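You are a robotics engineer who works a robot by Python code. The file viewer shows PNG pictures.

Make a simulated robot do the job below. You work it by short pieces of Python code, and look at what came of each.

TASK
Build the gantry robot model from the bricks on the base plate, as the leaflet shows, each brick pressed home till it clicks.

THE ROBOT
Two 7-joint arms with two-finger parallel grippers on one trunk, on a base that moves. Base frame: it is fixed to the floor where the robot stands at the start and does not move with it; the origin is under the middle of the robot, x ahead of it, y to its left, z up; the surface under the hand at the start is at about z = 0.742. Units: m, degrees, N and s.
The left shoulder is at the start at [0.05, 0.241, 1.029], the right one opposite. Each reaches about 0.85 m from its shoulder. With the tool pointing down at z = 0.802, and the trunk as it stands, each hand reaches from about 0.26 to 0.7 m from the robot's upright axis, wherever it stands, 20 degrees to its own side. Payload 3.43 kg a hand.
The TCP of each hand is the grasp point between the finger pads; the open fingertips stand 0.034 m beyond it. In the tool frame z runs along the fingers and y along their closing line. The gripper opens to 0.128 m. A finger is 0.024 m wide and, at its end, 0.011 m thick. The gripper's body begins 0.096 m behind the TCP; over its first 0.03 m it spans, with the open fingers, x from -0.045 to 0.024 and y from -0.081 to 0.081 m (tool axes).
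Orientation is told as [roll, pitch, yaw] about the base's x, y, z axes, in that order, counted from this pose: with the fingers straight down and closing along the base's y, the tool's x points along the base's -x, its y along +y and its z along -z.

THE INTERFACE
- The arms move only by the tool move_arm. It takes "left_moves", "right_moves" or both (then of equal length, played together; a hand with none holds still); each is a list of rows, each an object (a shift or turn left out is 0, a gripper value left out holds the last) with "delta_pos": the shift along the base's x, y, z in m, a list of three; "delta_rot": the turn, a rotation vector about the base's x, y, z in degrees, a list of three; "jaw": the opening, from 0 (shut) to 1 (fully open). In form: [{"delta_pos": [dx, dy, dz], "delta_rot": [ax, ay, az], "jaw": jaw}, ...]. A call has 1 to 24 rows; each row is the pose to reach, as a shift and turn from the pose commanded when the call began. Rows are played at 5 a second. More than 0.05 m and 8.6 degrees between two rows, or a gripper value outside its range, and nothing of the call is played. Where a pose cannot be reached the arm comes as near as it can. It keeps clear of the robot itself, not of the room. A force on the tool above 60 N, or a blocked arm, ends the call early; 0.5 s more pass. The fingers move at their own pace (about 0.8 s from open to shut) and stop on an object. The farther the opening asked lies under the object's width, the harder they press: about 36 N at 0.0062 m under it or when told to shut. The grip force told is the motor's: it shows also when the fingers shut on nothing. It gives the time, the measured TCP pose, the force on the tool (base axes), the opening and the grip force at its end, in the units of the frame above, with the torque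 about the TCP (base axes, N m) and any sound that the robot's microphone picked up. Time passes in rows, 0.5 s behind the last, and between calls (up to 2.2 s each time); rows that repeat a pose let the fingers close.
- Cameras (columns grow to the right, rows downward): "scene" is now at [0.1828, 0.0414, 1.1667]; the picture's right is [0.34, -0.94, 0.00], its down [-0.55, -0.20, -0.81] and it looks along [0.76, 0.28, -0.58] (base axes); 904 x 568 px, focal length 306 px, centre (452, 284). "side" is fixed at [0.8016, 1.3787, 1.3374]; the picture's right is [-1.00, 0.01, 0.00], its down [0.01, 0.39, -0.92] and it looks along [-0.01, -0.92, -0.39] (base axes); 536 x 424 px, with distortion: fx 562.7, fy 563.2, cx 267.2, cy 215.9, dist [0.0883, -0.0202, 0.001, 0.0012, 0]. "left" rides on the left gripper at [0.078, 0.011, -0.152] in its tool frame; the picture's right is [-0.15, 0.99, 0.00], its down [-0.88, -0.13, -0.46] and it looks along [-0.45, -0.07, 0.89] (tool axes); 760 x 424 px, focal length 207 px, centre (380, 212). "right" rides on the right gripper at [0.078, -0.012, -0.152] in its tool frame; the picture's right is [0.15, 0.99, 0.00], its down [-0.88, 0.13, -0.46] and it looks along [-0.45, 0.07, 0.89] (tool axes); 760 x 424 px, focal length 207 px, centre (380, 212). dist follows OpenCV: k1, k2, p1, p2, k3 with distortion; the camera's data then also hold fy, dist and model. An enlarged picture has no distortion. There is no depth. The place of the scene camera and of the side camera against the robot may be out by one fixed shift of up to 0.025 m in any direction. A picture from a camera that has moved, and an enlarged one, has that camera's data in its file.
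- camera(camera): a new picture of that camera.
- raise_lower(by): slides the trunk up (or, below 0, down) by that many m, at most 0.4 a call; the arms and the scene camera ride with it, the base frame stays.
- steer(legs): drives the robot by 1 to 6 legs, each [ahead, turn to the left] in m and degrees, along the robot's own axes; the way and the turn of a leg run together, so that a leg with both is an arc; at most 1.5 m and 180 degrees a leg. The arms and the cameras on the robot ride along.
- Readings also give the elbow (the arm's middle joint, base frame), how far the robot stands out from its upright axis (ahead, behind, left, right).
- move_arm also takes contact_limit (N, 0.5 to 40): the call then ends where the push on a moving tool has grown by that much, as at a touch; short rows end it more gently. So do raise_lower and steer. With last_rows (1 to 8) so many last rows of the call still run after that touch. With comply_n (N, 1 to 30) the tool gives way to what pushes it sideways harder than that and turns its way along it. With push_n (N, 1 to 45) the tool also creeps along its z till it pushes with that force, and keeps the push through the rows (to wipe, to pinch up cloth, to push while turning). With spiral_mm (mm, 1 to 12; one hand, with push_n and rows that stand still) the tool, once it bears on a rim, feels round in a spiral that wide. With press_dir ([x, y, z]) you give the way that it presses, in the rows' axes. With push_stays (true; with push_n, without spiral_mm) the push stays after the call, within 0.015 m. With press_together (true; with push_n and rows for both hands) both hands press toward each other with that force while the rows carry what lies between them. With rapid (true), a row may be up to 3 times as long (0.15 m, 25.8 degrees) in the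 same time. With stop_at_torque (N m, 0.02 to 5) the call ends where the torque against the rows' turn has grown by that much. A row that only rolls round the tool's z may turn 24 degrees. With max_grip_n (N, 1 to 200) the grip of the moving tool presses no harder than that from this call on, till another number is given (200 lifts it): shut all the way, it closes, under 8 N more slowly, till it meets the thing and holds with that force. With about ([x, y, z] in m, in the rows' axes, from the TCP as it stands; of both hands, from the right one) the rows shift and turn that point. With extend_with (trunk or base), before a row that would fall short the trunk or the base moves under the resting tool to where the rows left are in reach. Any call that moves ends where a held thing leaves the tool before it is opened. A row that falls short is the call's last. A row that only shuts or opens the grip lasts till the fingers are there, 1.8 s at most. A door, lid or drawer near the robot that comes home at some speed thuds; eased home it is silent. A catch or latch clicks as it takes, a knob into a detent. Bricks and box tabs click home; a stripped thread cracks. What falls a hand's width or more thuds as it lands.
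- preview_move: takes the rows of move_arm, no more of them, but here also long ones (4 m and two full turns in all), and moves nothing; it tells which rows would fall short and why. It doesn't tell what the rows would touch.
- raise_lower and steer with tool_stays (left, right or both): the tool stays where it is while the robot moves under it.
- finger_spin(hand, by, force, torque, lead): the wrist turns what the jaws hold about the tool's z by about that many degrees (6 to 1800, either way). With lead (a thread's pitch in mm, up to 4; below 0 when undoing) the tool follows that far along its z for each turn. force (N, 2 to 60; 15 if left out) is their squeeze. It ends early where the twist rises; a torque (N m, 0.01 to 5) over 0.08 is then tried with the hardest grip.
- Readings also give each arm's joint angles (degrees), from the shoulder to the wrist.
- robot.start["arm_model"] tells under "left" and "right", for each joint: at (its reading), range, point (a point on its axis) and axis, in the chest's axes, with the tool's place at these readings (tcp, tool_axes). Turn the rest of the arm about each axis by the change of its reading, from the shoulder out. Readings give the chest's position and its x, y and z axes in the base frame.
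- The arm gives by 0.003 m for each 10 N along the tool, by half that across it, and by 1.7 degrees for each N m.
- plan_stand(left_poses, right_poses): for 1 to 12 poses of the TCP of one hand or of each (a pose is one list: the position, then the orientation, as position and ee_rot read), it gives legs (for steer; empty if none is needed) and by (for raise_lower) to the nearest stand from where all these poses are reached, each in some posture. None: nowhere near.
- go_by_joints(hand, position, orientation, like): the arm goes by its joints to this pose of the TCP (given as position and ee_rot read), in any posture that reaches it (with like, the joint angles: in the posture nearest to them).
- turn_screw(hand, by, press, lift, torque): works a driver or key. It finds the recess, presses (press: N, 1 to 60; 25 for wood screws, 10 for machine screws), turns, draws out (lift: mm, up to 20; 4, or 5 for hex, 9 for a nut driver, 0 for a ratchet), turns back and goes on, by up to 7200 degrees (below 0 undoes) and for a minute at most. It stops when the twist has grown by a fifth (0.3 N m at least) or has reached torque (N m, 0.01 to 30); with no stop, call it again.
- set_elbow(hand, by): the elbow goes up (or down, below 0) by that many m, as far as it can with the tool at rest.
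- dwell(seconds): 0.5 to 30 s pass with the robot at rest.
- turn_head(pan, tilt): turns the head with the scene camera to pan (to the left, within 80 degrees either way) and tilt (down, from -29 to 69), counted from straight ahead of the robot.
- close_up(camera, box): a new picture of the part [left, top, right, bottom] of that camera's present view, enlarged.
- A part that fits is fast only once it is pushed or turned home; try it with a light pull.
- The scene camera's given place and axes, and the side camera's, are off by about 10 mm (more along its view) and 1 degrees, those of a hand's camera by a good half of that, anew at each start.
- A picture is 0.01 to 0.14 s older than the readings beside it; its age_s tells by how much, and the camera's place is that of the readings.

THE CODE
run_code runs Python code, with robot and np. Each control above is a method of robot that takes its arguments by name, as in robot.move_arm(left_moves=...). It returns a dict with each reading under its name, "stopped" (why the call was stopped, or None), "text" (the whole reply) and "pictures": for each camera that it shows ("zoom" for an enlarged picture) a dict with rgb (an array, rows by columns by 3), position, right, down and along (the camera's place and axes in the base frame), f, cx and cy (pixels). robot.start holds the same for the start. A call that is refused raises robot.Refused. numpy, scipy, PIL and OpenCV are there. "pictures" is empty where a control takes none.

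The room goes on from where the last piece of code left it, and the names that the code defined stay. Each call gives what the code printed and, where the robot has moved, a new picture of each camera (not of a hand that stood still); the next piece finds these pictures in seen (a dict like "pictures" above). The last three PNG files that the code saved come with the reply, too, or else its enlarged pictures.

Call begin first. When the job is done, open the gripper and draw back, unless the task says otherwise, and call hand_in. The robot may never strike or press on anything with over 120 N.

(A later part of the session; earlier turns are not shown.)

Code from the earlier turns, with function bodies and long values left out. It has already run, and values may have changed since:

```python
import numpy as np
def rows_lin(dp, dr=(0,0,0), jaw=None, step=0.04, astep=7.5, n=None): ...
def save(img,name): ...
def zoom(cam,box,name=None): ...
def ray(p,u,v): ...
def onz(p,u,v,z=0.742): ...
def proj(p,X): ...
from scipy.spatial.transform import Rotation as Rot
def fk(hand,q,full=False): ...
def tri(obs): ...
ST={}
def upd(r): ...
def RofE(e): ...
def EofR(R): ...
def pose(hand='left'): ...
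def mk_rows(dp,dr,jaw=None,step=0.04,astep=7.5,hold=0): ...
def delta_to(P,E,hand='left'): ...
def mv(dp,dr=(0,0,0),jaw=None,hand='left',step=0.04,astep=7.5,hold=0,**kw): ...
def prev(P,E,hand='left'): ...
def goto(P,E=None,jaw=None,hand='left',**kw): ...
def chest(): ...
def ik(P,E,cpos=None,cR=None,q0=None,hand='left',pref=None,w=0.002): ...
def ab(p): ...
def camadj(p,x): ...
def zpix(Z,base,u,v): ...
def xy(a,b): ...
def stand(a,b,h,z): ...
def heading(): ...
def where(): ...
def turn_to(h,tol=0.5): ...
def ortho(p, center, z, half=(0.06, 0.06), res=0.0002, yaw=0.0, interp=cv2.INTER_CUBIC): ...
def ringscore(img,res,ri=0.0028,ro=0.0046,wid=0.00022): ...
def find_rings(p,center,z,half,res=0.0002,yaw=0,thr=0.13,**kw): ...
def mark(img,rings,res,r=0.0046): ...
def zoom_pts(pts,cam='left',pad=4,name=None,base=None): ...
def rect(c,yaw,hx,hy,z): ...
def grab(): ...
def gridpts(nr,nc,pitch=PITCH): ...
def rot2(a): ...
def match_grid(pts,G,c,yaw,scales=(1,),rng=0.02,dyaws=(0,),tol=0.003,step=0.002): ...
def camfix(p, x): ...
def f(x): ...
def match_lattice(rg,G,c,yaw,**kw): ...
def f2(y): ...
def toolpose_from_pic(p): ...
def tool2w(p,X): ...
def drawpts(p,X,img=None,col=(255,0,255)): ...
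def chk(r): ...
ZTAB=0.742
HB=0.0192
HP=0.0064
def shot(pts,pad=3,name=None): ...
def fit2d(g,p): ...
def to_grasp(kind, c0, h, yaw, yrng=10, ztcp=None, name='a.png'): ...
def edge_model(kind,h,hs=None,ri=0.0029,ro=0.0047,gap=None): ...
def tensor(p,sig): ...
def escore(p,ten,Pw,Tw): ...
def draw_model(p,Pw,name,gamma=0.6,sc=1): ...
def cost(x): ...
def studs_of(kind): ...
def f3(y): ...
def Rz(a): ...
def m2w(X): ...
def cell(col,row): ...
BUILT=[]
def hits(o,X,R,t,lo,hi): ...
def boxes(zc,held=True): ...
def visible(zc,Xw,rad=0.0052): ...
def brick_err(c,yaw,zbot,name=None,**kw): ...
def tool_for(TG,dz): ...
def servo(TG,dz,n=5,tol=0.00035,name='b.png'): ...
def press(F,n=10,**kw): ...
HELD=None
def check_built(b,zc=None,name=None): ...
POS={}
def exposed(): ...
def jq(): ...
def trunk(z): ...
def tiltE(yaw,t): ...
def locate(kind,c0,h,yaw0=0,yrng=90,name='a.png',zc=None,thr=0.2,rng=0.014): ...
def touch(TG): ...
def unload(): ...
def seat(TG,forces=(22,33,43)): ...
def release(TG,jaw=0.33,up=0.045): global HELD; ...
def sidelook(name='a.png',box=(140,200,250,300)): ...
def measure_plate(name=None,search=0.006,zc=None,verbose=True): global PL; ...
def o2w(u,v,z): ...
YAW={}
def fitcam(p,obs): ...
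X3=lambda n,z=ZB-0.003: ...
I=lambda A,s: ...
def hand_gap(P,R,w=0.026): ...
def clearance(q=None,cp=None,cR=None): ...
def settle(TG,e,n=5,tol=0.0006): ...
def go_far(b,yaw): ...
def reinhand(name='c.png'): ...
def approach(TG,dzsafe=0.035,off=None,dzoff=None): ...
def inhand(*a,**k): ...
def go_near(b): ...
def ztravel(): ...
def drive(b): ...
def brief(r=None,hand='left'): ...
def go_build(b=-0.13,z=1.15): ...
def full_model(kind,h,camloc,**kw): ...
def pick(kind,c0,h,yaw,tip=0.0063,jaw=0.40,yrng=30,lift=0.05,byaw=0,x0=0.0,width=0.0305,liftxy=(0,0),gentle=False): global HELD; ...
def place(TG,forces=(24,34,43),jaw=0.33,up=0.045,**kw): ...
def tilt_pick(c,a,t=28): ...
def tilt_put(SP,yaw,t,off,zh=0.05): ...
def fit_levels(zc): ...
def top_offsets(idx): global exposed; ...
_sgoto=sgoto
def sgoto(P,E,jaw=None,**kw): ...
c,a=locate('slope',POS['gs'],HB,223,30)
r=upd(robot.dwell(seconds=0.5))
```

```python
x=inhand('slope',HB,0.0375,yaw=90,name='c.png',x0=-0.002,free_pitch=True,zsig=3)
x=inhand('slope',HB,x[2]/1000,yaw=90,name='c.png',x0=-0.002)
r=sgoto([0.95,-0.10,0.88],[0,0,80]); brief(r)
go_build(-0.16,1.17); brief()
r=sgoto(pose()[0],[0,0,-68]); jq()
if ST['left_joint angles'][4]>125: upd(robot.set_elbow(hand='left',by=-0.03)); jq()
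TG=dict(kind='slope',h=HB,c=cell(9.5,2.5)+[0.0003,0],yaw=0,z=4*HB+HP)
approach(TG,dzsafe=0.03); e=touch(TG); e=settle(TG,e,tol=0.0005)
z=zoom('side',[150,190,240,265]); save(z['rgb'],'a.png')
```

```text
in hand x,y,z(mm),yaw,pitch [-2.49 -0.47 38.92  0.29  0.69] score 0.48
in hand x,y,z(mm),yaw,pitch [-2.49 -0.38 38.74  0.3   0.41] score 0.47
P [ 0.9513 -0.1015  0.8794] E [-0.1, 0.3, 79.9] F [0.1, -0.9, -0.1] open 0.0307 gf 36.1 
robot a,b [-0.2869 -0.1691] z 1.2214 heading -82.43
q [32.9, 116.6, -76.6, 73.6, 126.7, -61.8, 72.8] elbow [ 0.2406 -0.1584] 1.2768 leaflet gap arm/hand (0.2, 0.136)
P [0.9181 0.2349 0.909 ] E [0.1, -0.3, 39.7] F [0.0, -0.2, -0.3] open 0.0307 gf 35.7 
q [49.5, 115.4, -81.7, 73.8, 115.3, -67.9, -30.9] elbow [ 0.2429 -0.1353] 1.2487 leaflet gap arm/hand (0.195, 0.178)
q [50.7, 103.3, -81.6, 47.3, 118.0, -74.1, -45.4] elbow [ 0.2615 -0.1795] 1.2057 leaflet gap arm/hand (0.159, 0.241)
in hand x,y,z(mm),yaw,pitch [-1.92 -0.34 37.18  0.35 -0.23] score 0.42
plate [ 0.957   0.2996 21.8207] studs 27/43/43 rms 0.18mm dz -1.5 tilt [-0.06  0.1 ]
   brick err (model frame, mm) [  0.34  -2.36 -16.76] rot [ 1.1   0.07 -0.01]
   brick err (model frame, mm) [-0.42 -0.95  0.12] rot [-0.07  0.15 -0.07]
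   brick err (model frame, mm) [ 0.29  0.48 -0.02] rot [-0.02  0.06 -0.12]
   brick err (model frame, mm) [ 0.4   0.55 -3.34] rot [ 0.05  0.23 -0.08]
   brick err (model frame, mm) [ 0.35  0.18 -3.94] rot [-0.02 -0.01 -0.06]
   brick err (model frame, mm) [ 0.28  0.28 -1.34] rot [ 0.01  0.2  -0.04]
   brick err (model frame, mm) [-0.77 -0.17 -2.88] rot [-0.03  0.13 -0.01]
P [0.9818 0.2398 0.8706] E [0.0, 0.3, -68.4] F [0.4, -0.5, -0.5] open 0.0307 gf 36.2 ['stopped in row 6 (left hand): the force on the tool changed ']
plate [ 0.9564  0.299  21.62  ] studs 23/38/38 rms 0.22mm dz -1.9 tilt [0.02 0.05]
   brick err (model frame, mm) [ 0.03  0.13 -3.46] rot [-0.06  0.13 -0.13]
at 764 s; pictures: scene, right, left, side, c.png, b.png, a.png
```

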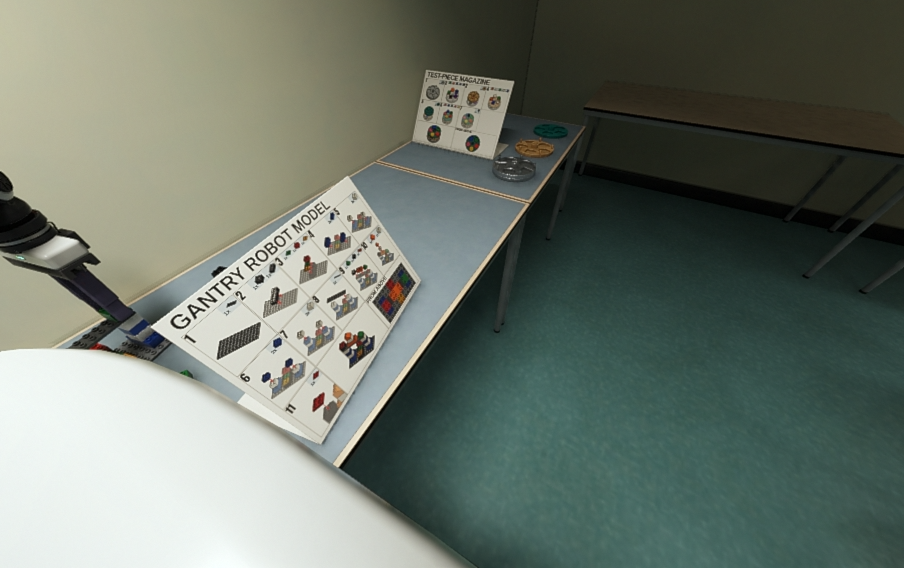

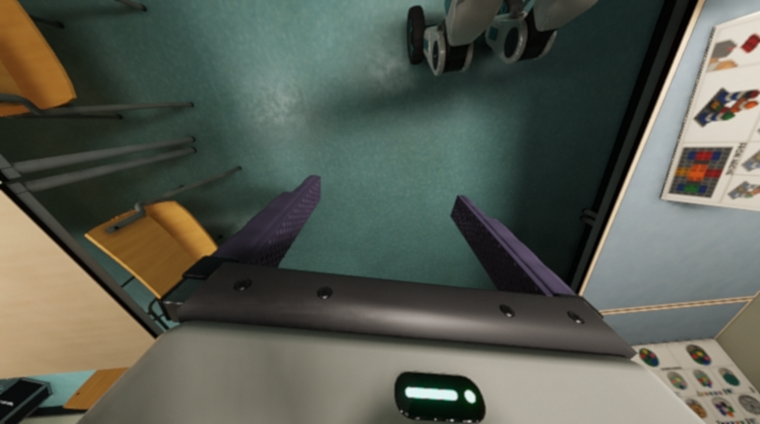

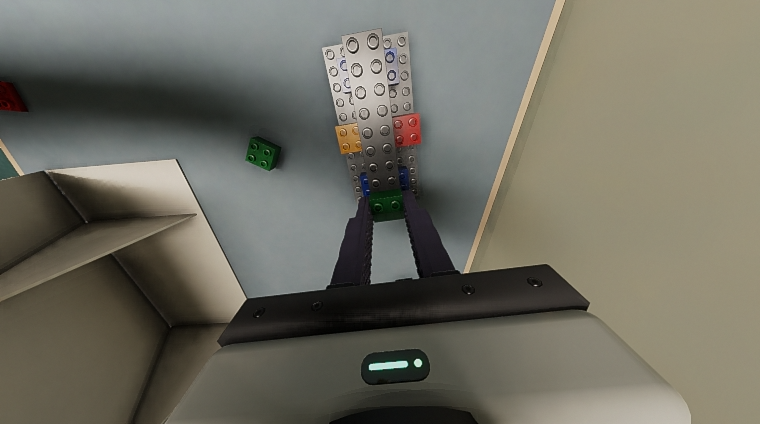

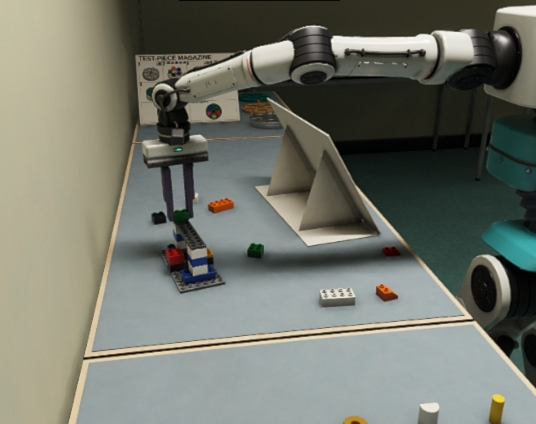

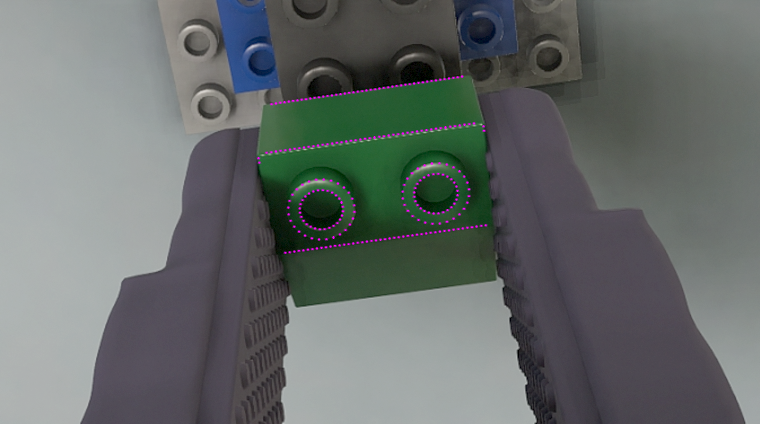

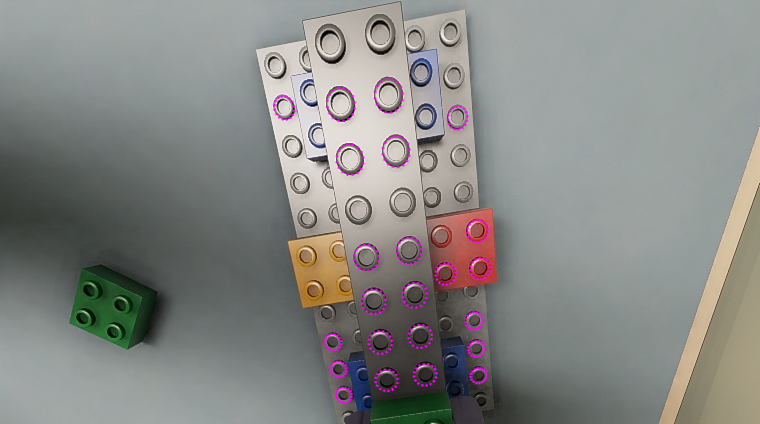

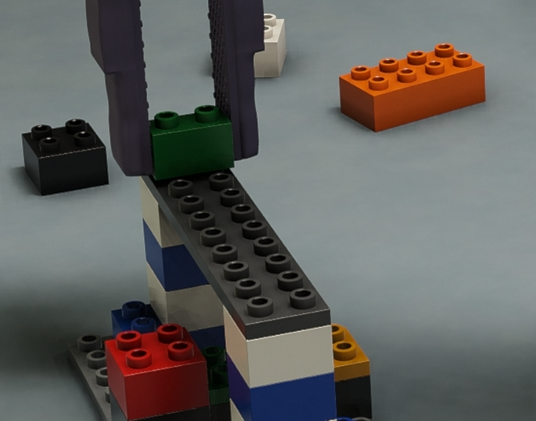

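```python
import inspect
print(TG, HELD)
where()
print(jq())
```

```text
{'kind': 'slope', 'h': 0.0192, 'c': array([ 0.0003, -0.064 ]), 'yaw': 0, 'z': 0.0832} {'kind': 'slope', 'h': 0.0192, 'R': array([[ 0.0061,  1.    ,  0.004 ],
       [ 1.    , -0.0061,  0.    ],
       [ 0.    ,  0.004 , -1.    ]]), 't': array([-0.0014, -0.0003,  0.0372]), 'yaw': 90}
robot a,b [-0.2868 -0.1684] z 1.171 heading -82.43
q [50.2, 99.6, -85.6, 44.3, 120.4, -71.5, -46.3] elbow [ 0.2631 -0.1966] 1.1912 leaflet gap arm/hand (0.146, 0.241)
None
at 764 s; pictures: none, as the robot has not moved
```

```python
cl,e=seat(TG,(24,34,43))
print(cl,e)
```

```text
P [0.9804 0.2406 0.8661] E [0.0, -0.1, -68.4] F [-0.8, -3.3, 22.9] open 0.0307 gf 35.4 ['heard: click']
   brick err (model frame, mm) [ 0.05  0.06 -0.42] rot [ 0.36  0.07 -0.25]
unloaded [-0.46  0.14  2.95]
True [ 0.      0.0001 -0.0004]
at 769 s; pictures: scene, left, side, b.png
```

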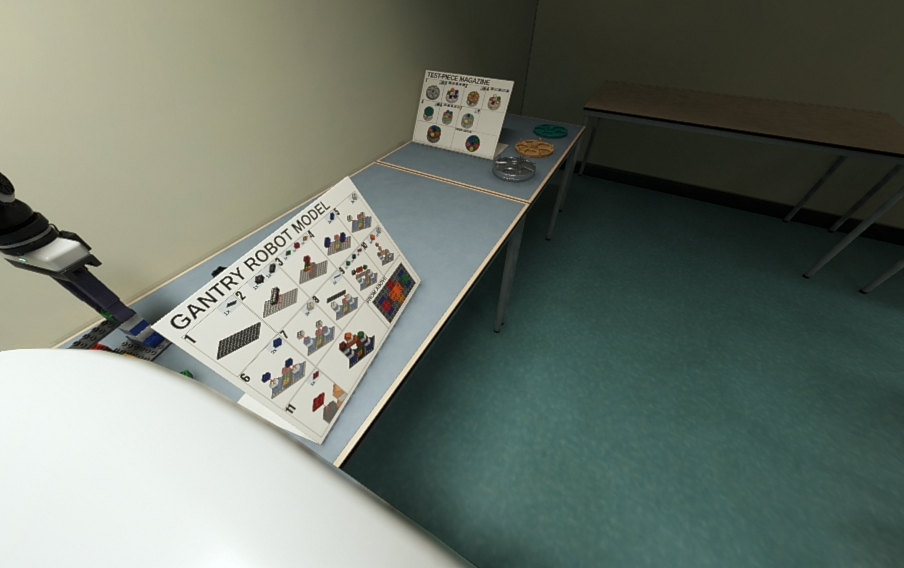

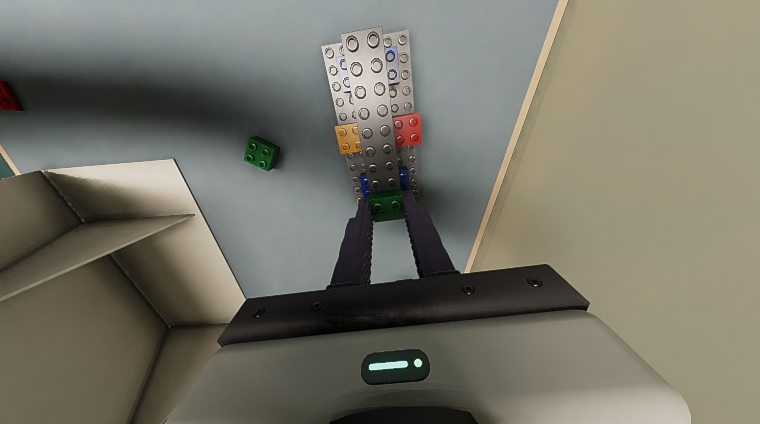

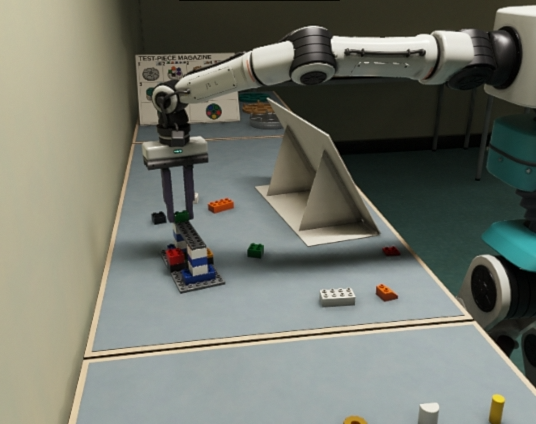

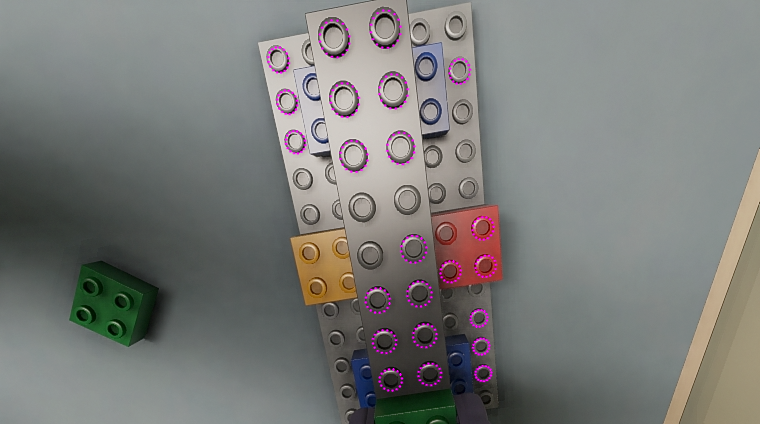

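```python
release(TG)
print(len(BUILT))
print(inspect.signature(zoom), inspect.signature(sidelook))
zoom('scene',[300,230,430,330],'a')
zoom('scene',[240,310,400,445],'c')
```

```text
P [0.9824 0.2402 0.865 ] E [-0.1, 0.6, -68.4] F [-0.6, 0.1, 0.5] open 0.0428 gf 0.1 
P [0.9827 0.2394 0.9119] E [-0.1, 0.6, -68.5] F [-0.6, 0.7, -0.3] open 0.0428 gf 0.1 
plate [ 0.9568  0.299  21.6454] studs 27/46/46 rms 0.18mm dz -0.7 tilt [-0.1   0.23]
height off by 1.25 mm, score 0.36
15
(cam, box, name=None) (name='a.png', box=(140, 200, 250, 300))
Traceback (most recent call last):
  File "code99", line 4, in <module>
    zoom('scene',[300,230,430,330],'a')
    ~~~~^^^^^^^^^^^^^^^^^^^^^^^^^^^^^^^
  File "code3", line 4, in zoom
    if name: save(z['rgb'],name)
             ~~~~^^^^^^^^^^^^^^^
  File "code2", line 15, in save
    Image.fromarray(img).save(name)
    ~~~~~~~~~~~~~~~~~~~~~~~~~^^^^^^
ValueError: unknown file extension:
at 774 s; pictures: scene, left, side, b.png
```

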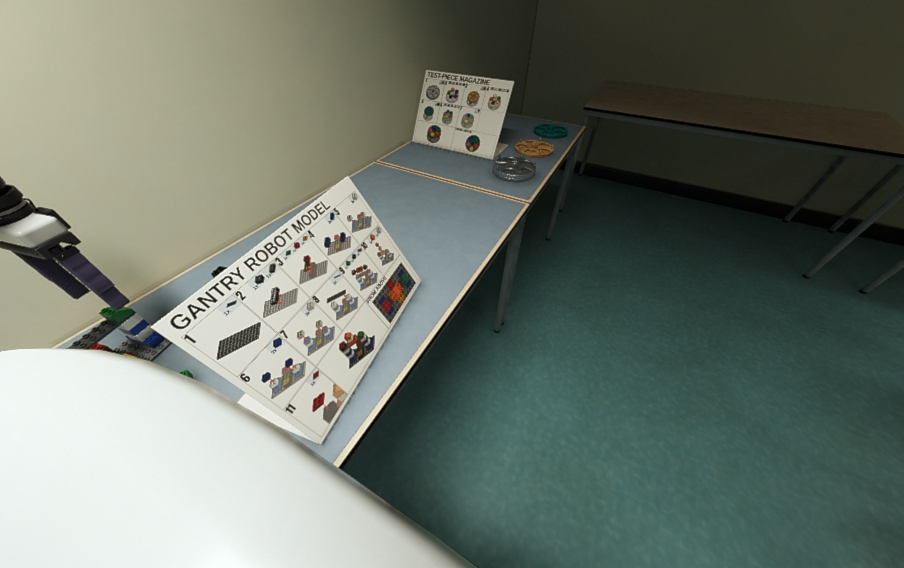

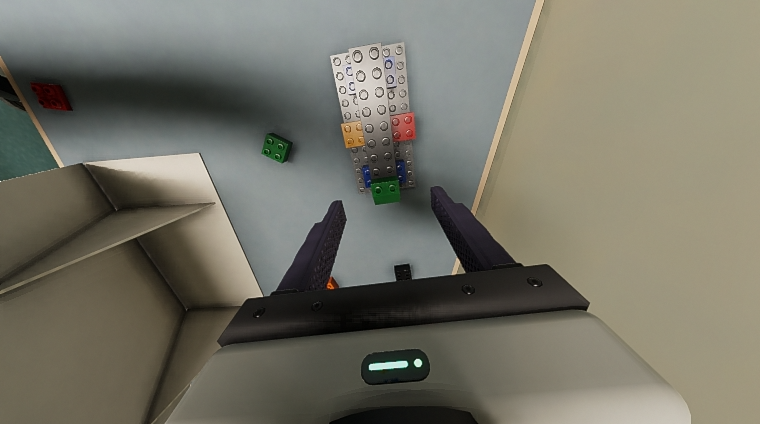

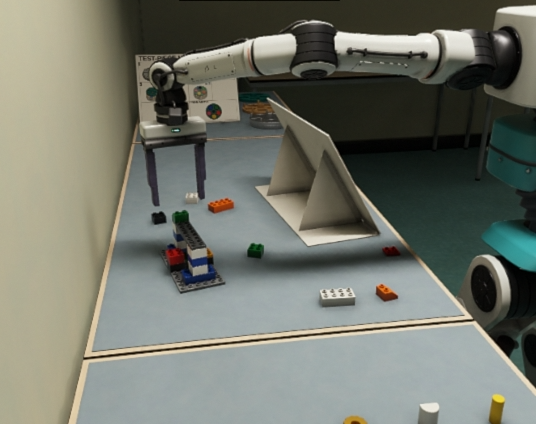

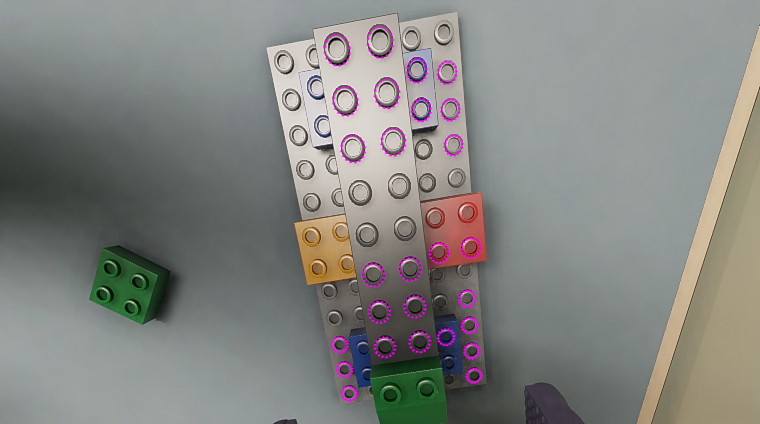

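```python
zoom('scene',[70,285,190,365],'a.png')
zoom('scene',[320,225,430,300],'c.png')
zoom('scene',[280,300,400,445],'d.png')
```

```text
at 774 s; pictures: a.png, c.png, d.png
```

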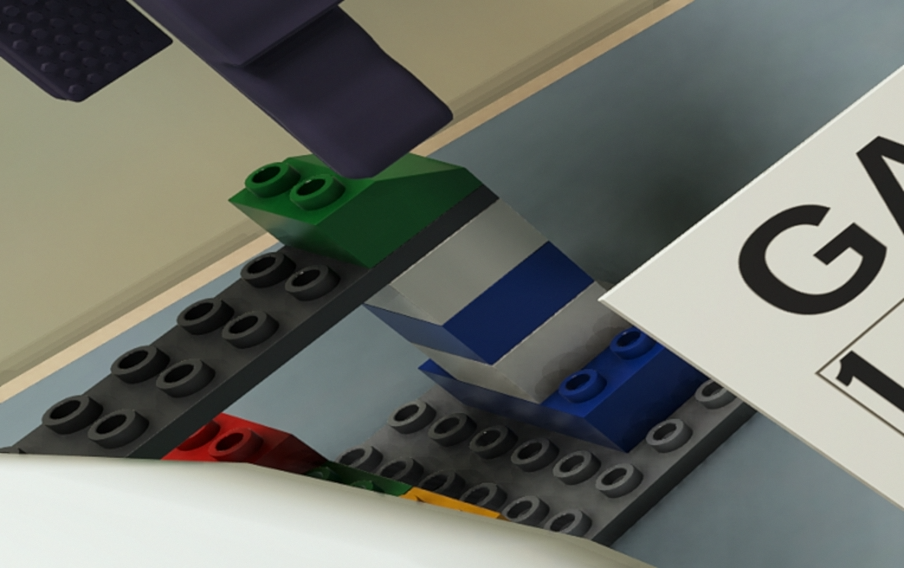

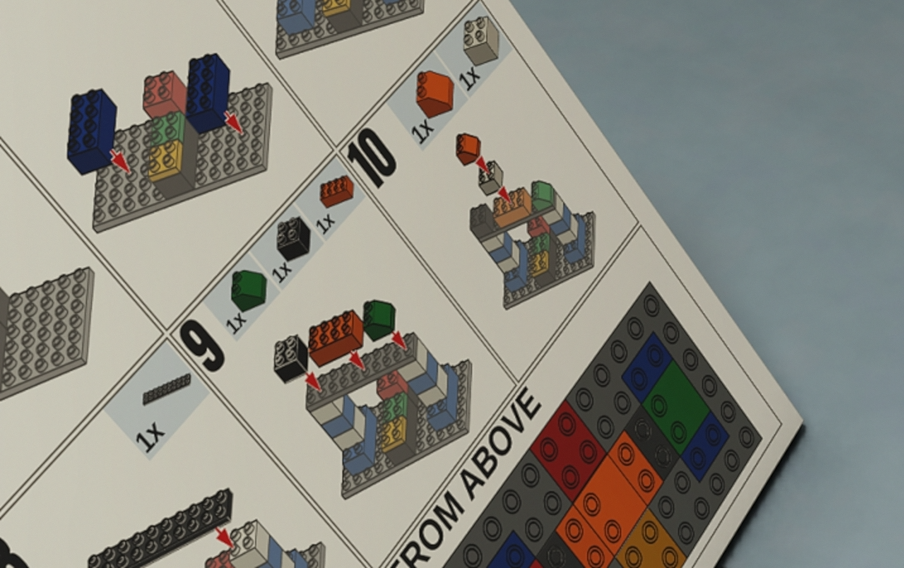

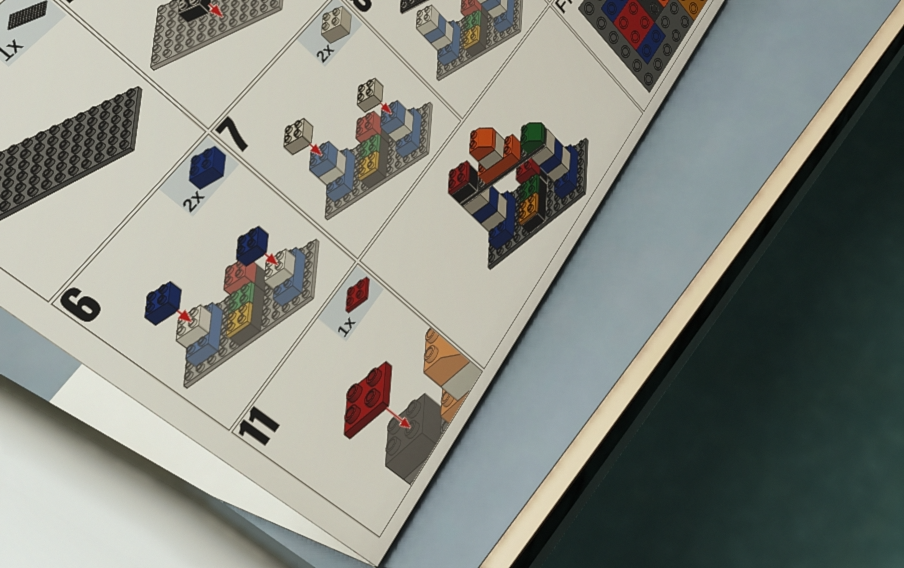

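```python
zoom('scene',[360,255,430,330],'a.png')
print({k:np.round(v,3) for k,v in POS.items()}, YAW)
```

```text
{'k2': array([1.069, 0.146]), 'k1': array([1.067, 0.048]), 'w5': array([0.964, 0.056]), 'b22b': array([ 0.998, -0.014]), 'w4': array([ 0.996, -0.089]), 'red': array([0.88 , 0.081]), 'o24': array([ 0.911, -0.033]), 'long': array([0.937, 0.15 ]), 'g22': array([0.813, 0.24 ]), 'w2': array([0.823, 0.465]), 'gp': array([0.71 , 0.262]), 'b24a': array([0.695, 0.342]), 'b24b': array([0.607, 0.26 ]), 'w3': array([0.561, 0.345]), 'b22a': array([0.496, 0.337]), 'rp': array([0.507, 0.239]), 'yp': array([0.495, 0.413]), 'osl': array([0.556, 0.426]), 'flap': array([0.694, 0.202]), 'sup': array([0.709, 0.12 ]), 'w1': array([0.989, 0.462]), 'gs': array([ 0.927, -0.117])} {'gp': 28.5, 'b24a': 12.5, 'b24b': 26.6, 'w3': 51, 'b22a': -2, 'rp': 7, 'yp': -13, 'osl': 21, 'flap': 0, 'sup': 0, 'b22b': 24, 'w5': 36, 'w4': 0, 'k1': 22, 'o24': 36, 'gs': -137}
at 774 s; pictures: a.png
```

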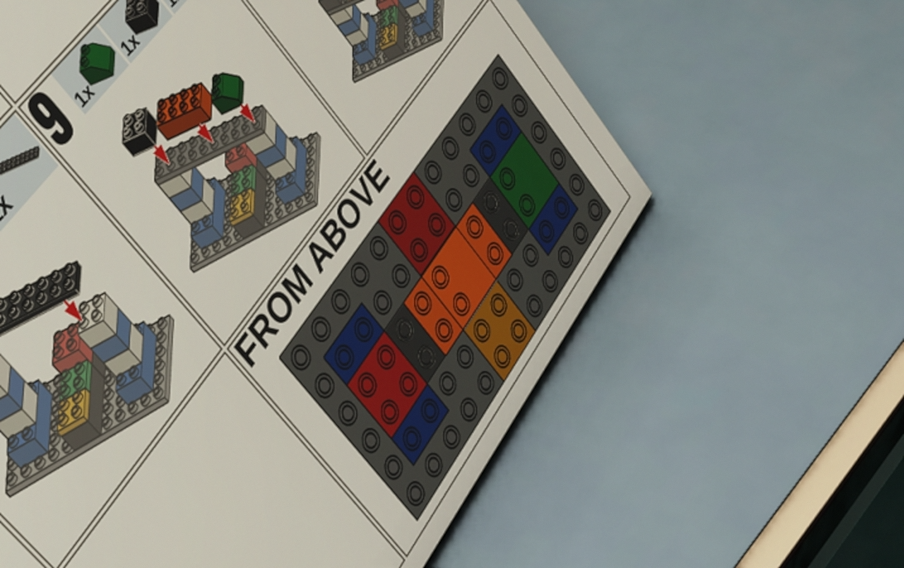

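```python
print(ab(POS['k1']),ab(POS['o24']),ab(POS['w4']),ab(POS['k2']))
```

```text
[ 0.578  -0.5258] [ 0.4127 -0.5852] [ 0.4893 -0.6517] [ 0.5935 -0.4291]
at 774 s; pictures: none, as the robot has not moved
```

```python
go_far(-0.43,22)
print(pose()[0], ST['left_ee_rot'])
c=POS['k1']; E=tiltE(22,28); ax=RofE(E)[:,2]
P=np.r_[c,0.7555]+ax*0.005-(0.034+0.06)*ax
print(P,E); print(prev(P,E))
P0=np.r_[c,0.7555]+ax*0.005-(0.034)*ax
print(prev(P0,E))
```

```text
robot a,b [-0.2879 -0.4311] z 1.2268 heading -82.53
q [50.9, 103.7, -75.6, 46.9, 113.0, -78.9, -43.9] elbow [ 0.2576 -0.4461] 1.2658 leaflet gap arm/hand (0.18, 0.206)
[ 1.0165 -0.0242  0.98  ] [0.1, 0.0, -68.6]
[1.028  0.0324 0.8341] [  0. -28.  22.]
every row is in reach
every row is in reach
at 778 s; pictures: scene, right, left, side
```

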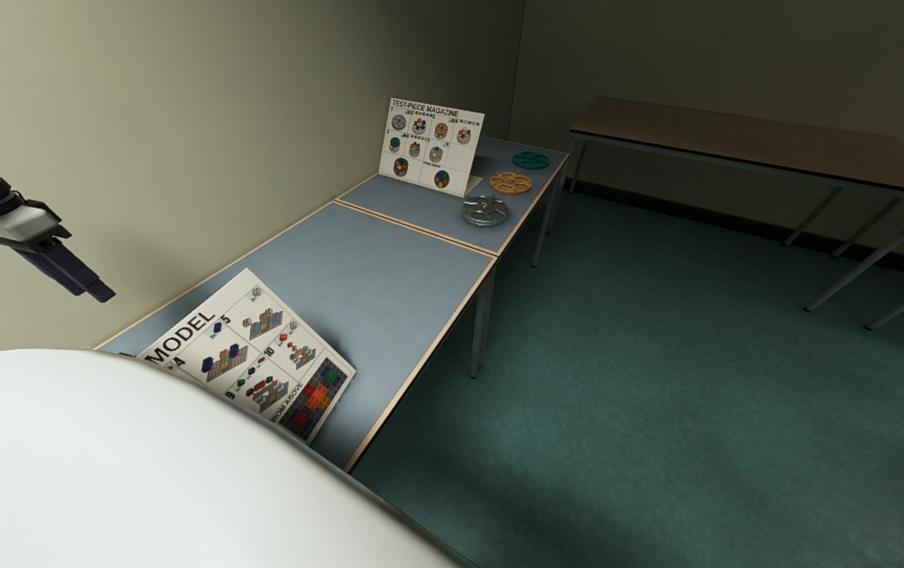

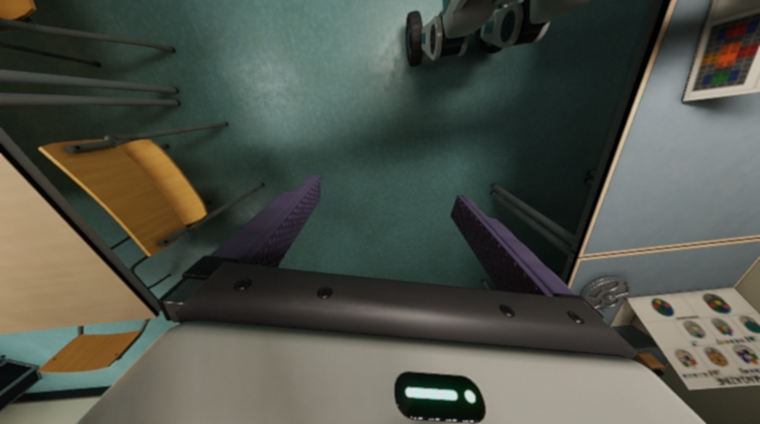

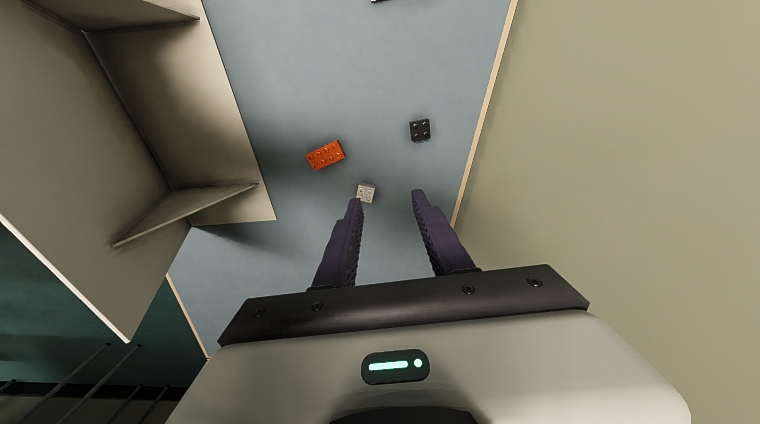

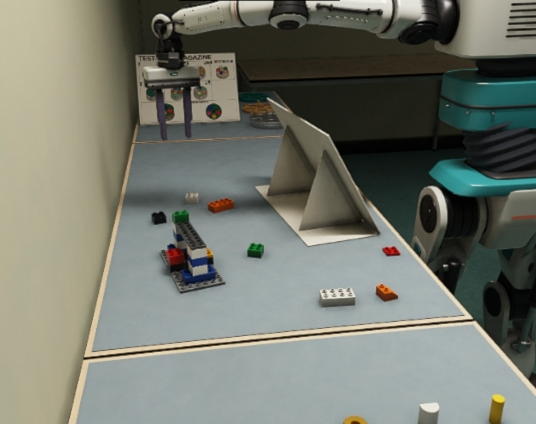

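```python
sgoto([0.985,0.0,0.95],[0,0,22]); jq()
sgoto([1.0,0.02,0.89],tiltE(22,20)); jq()
sgoto(P,E,jaw=0.42); jq()
c,a=locate('2x2',POS['k1'],HB,22,45)
print(c,a)
```

```text
q [44.8, 111.3, -84.9, 61.3, 123.7, -66.5, 48.4] elbow [ 0.2478 -0.4189] 1.2955 leaflet gap arm/hand (0.201, 0.152)
q [33.5, 112.6, -89.6, 79.2, 101.9, -37.2, 75.0] elbow [ 0.2468 -0.4274] 1.3089 leaflet gap arm/hand (0.167, 0.092)
q [27.3, 102.7, -92.8, 72.0, 88.3, -27.9, 91.6] elbow [ 0.2583 -0.461 ] 1.267 leaflet gap arm/hand (0.128, 0.106)
locate 2x2 [1067.6   45.7  740.2   23.7] score 0.42
[1.0676 0.0457] 23.72117525884289
at 785 s; pictures: scene, left, side, a.png
```

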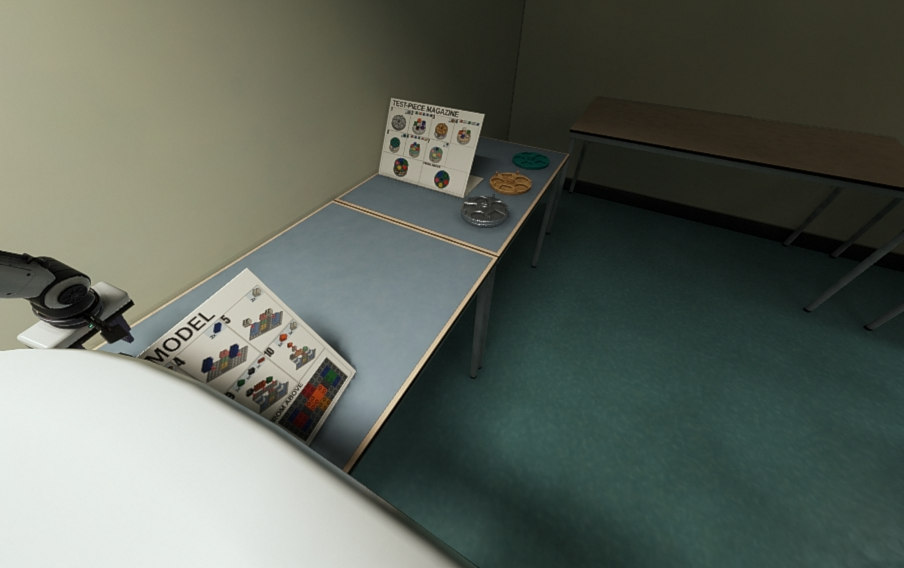

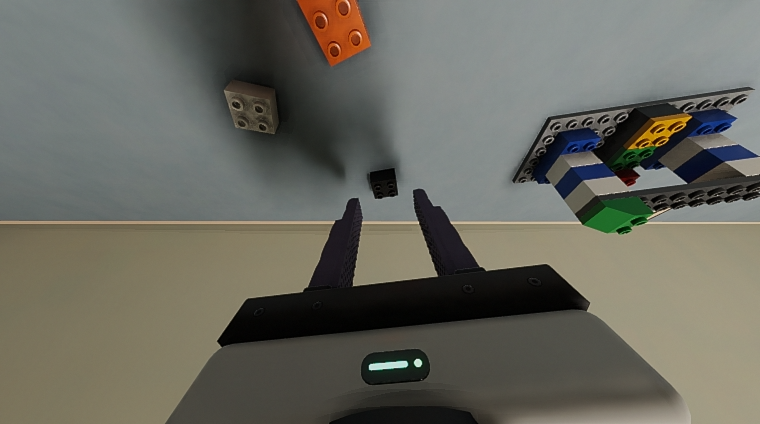

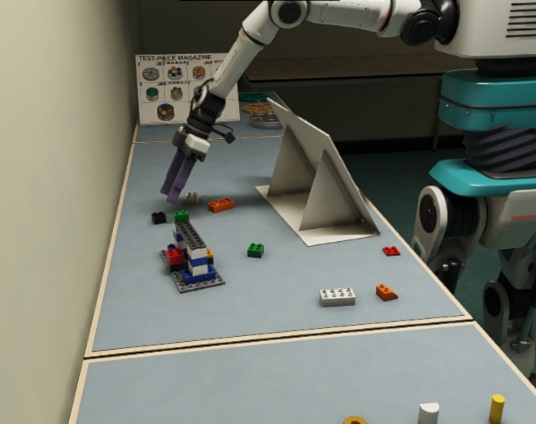

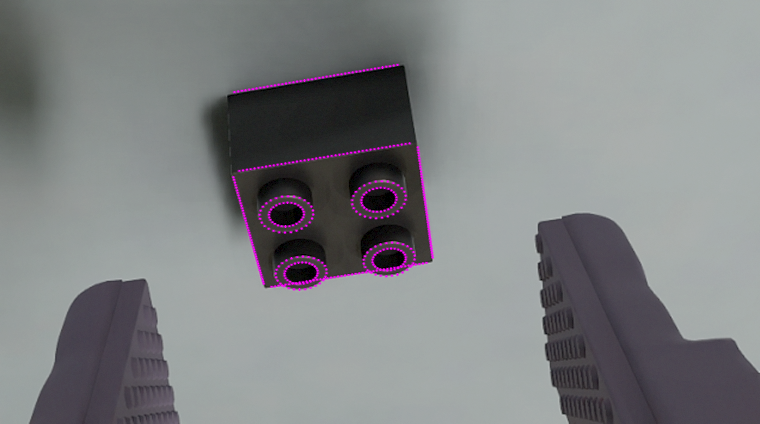

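```python
ga,gt,goff=tilt_pick(c,a,28)
print(ga,gt,goff)
SP=np.array([0.975,0.07]); E2=tiltE(22,gt); P2=np.r_[SP,ZTAB]+Rz(22)@goff
print(prev(P2,E2), hand_gap(P2,RofE(E2)))
print(prev([SP[0],SP[1],0.7825],[0,0,22]))
```

```text
locate 2x2 [1067.6   45.7  740.3   23.8] score 0.42
P [1.0465 0.0367 0.8015] E [0.0, -28.0, 23.9] F [-0.2, 0.4, -0.4] open 0.0541 gf 0.1 
q [27.3, 94.7, -96.1, 60.0, 98.8, -26.2, 83.7] elbow [ 0.2642 -0.478 ] 1.2301 leaflet gap arm/hand (0.11, 0.133)
locate 2x2 [1068.9   48.6  741.6   23.8] score 0.44
P [1.0578 0.0425 0.7798] E [0.3, -27.8, 23.7] F [-0.8, -0.1, 0.2] open 0.0541 gf 0.1 
q [26.0, 89.0, -98.1, 51.1, 109.1, -25.2, 75.0] elbow [ 0.2636 -0.4934] 1.2022 leaflet gap arm/hand (0.097, 0.138)
P [1.0578 0.0426 0.7797] E [0.3, -27.8, 23.7] F [-0.2, 0.5, -0.3] open 0.0307 gf 35.4 
P [1.0458 0.0414 0.8295] E [0.3, -27.8, 23.7] F [-0.6, -0.5, 0.1] open 0.0307 gf 35.8 
23.79877659606987 28 [-0.0126 -0.001   0.0377]
every row is in reach (np.float64(0.078), 'wrist')
every row is in reach
at 791 s; pictures: scene, left, side, a.png
```

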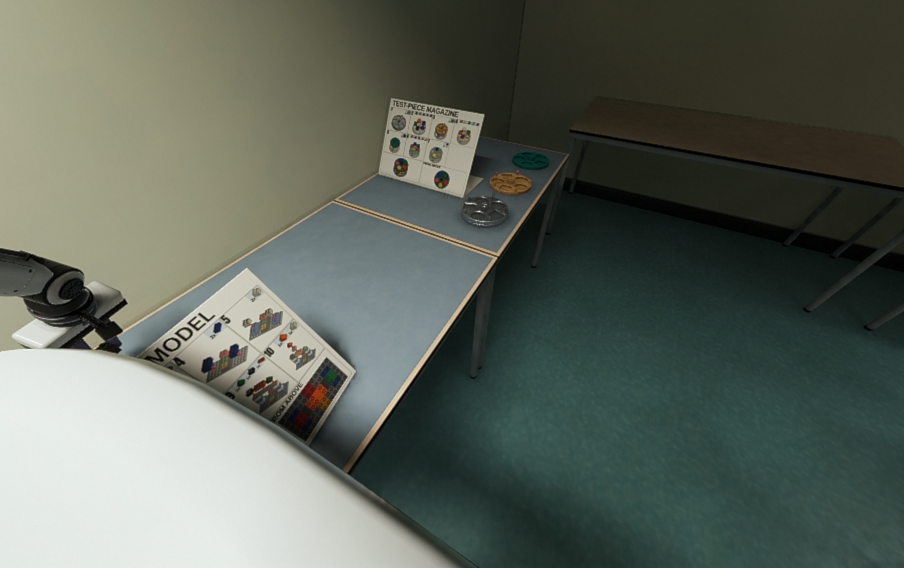

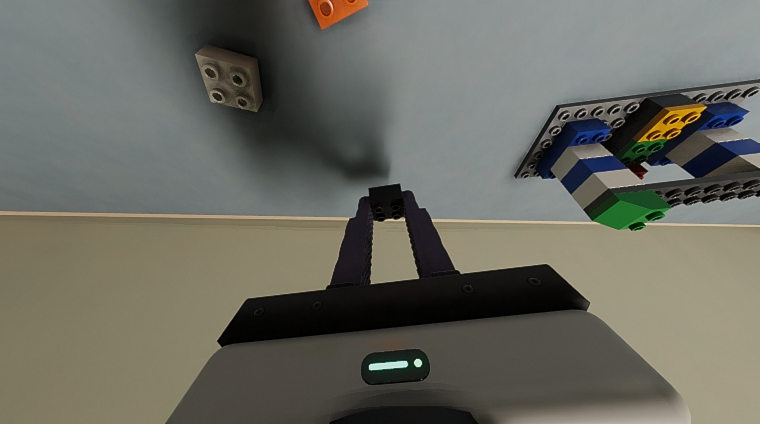

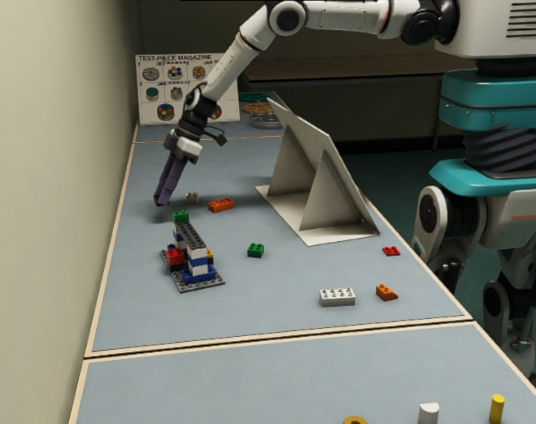

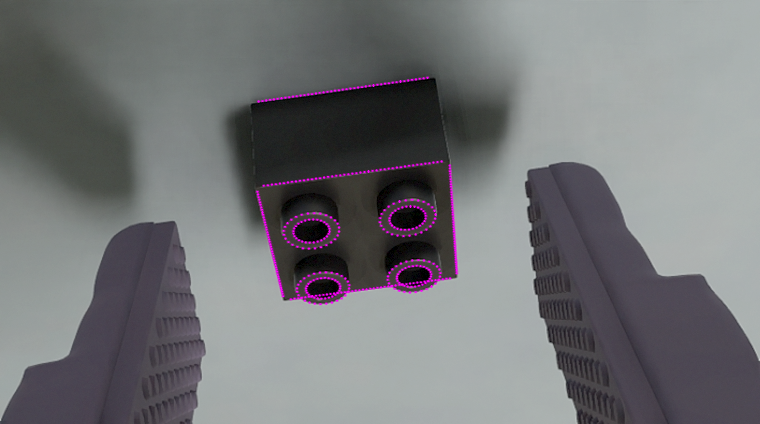

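```python
tilt_put(SP,22,gt,goff)
c,a=locate('2x2',SP,HB,22,20)
print(c,a)
```

```text
q [22.5, 109.8, -96.5, 90.2, 63.3, -22.5, 121.6] elbow [ 0.2512 -0.4461] 1.3067 leaflet gap arm/hand (0.096, 0.062)
q [23.5, 102.7, -100.3, 84.5, 57.9, -20.8, 128.3] elbow [ 0.2612 -0.4592] 1.2698 leaflet gap arm/hand (0.084, 0.079)
P [0.9647 0.0652 0.7788] E [-0.1, -28.1, 22.3] F [0.2, -0.4, -0.2] open 0.0306 gf 36.2 ['stopped in row 11 (left hand): the force on the tool changed']
P [0.9647 0.0652 0.7788] E [-0.1, -28.1, 22.2] F [-0.1, 0.0, 0.6] open 0.0537 gf 0.1 
q [55.7, 102.1, -122.4, 53.2, 148.0, -49.3, 29.4] elbow [ 0.2589 -0.4379] 1.244 leaflet gap arm/hand (0.149, 0.142)
locate 2x2 [975.1  71.3 741.4  22.2] score 0.39
[0.9751 0.0713] 22.171387753663716
at 799 s; pictures: scene, left, side, a.png
```

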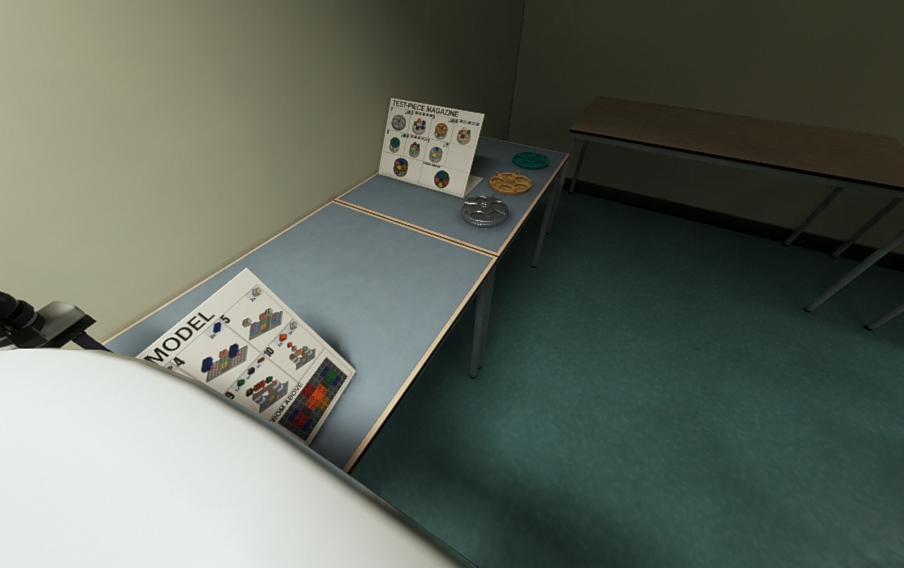

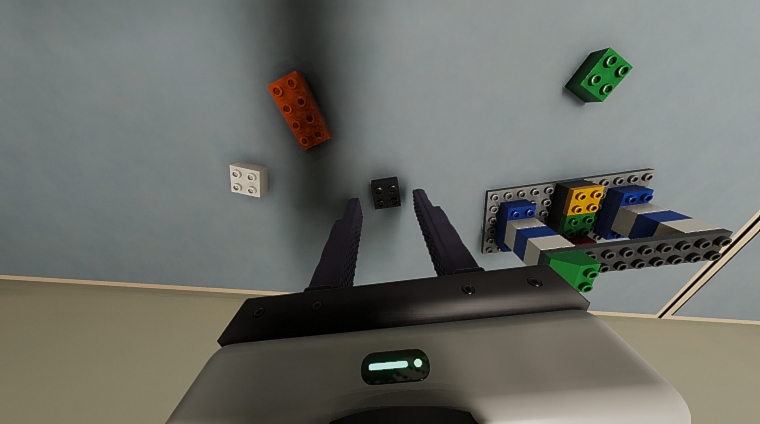

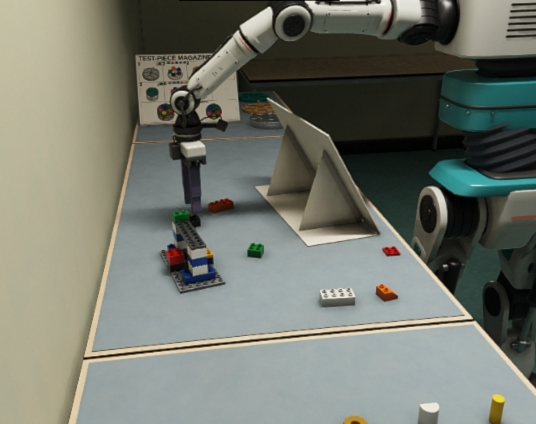

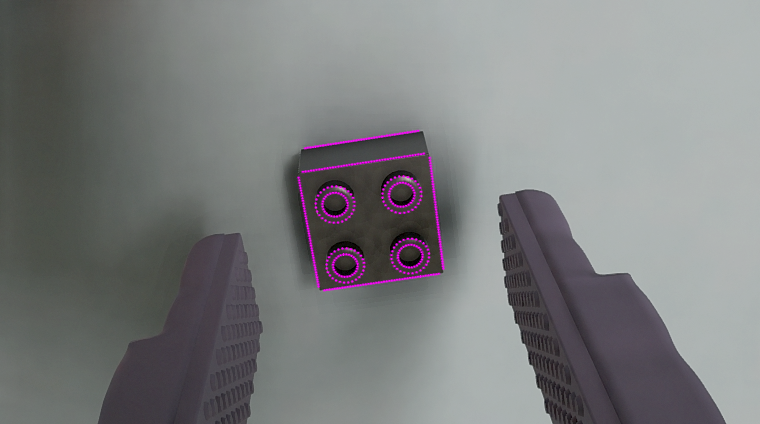

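```python
upd(robot.set_elbow(hand='left',by=-0.02)); jq()
pick('2x2',c,HB,a,yrng=10)
print(HELD)
```

```text
q [77.6, 106.8, -128.8, 53.8, 128.8, -54.3, 36.8] elbow [ 0.2555 -0.4082] 1.2274 leaflet gap arm/hand (0.14, 0.143)
locate 2x2 [975.2  71.3 741.5  22. ] score 0.38
locate 2x2 [976.7  70.8 741.4  21.9] score 0.39
P [0.9767 0.0691 0.7819] E [-0.2, -0.2, 22.0] F [0.2, 0.0, 0.3] open 0.0304 gf 36.2 
P [0.9765 0.0679 0.832 ] E [-0.2, -0.2, 22.0] F [-0.1, 0.1, 0.7] open 0.0304 gf 35.9 
q [61.5, 104.7, -121.7, 54.8, 139.4, -50.8, 33.9] elbow [ 0.2546 -0.4234] 1.2452 leaflet gap arm/hand (0.15, 0.141)
in hand x,y,z(mm),yaw,pitch [-0.9  -0.27 40.08  0.24 -0.14] score 0.41
{'kind': '2x2', 'h': 0.0192, 'R': array([[-1.    ,  0.0042,  0.0024],
       [ 0.0042,  1.    ,  0.    ],
       [-0.0024,  0.    , -1.    ]]), 't': array([-0.0004, -0.0003,  0.0401]), 'yaw': 0}
at 806 s; pictures: scene, left, side, a.png, c.png
```

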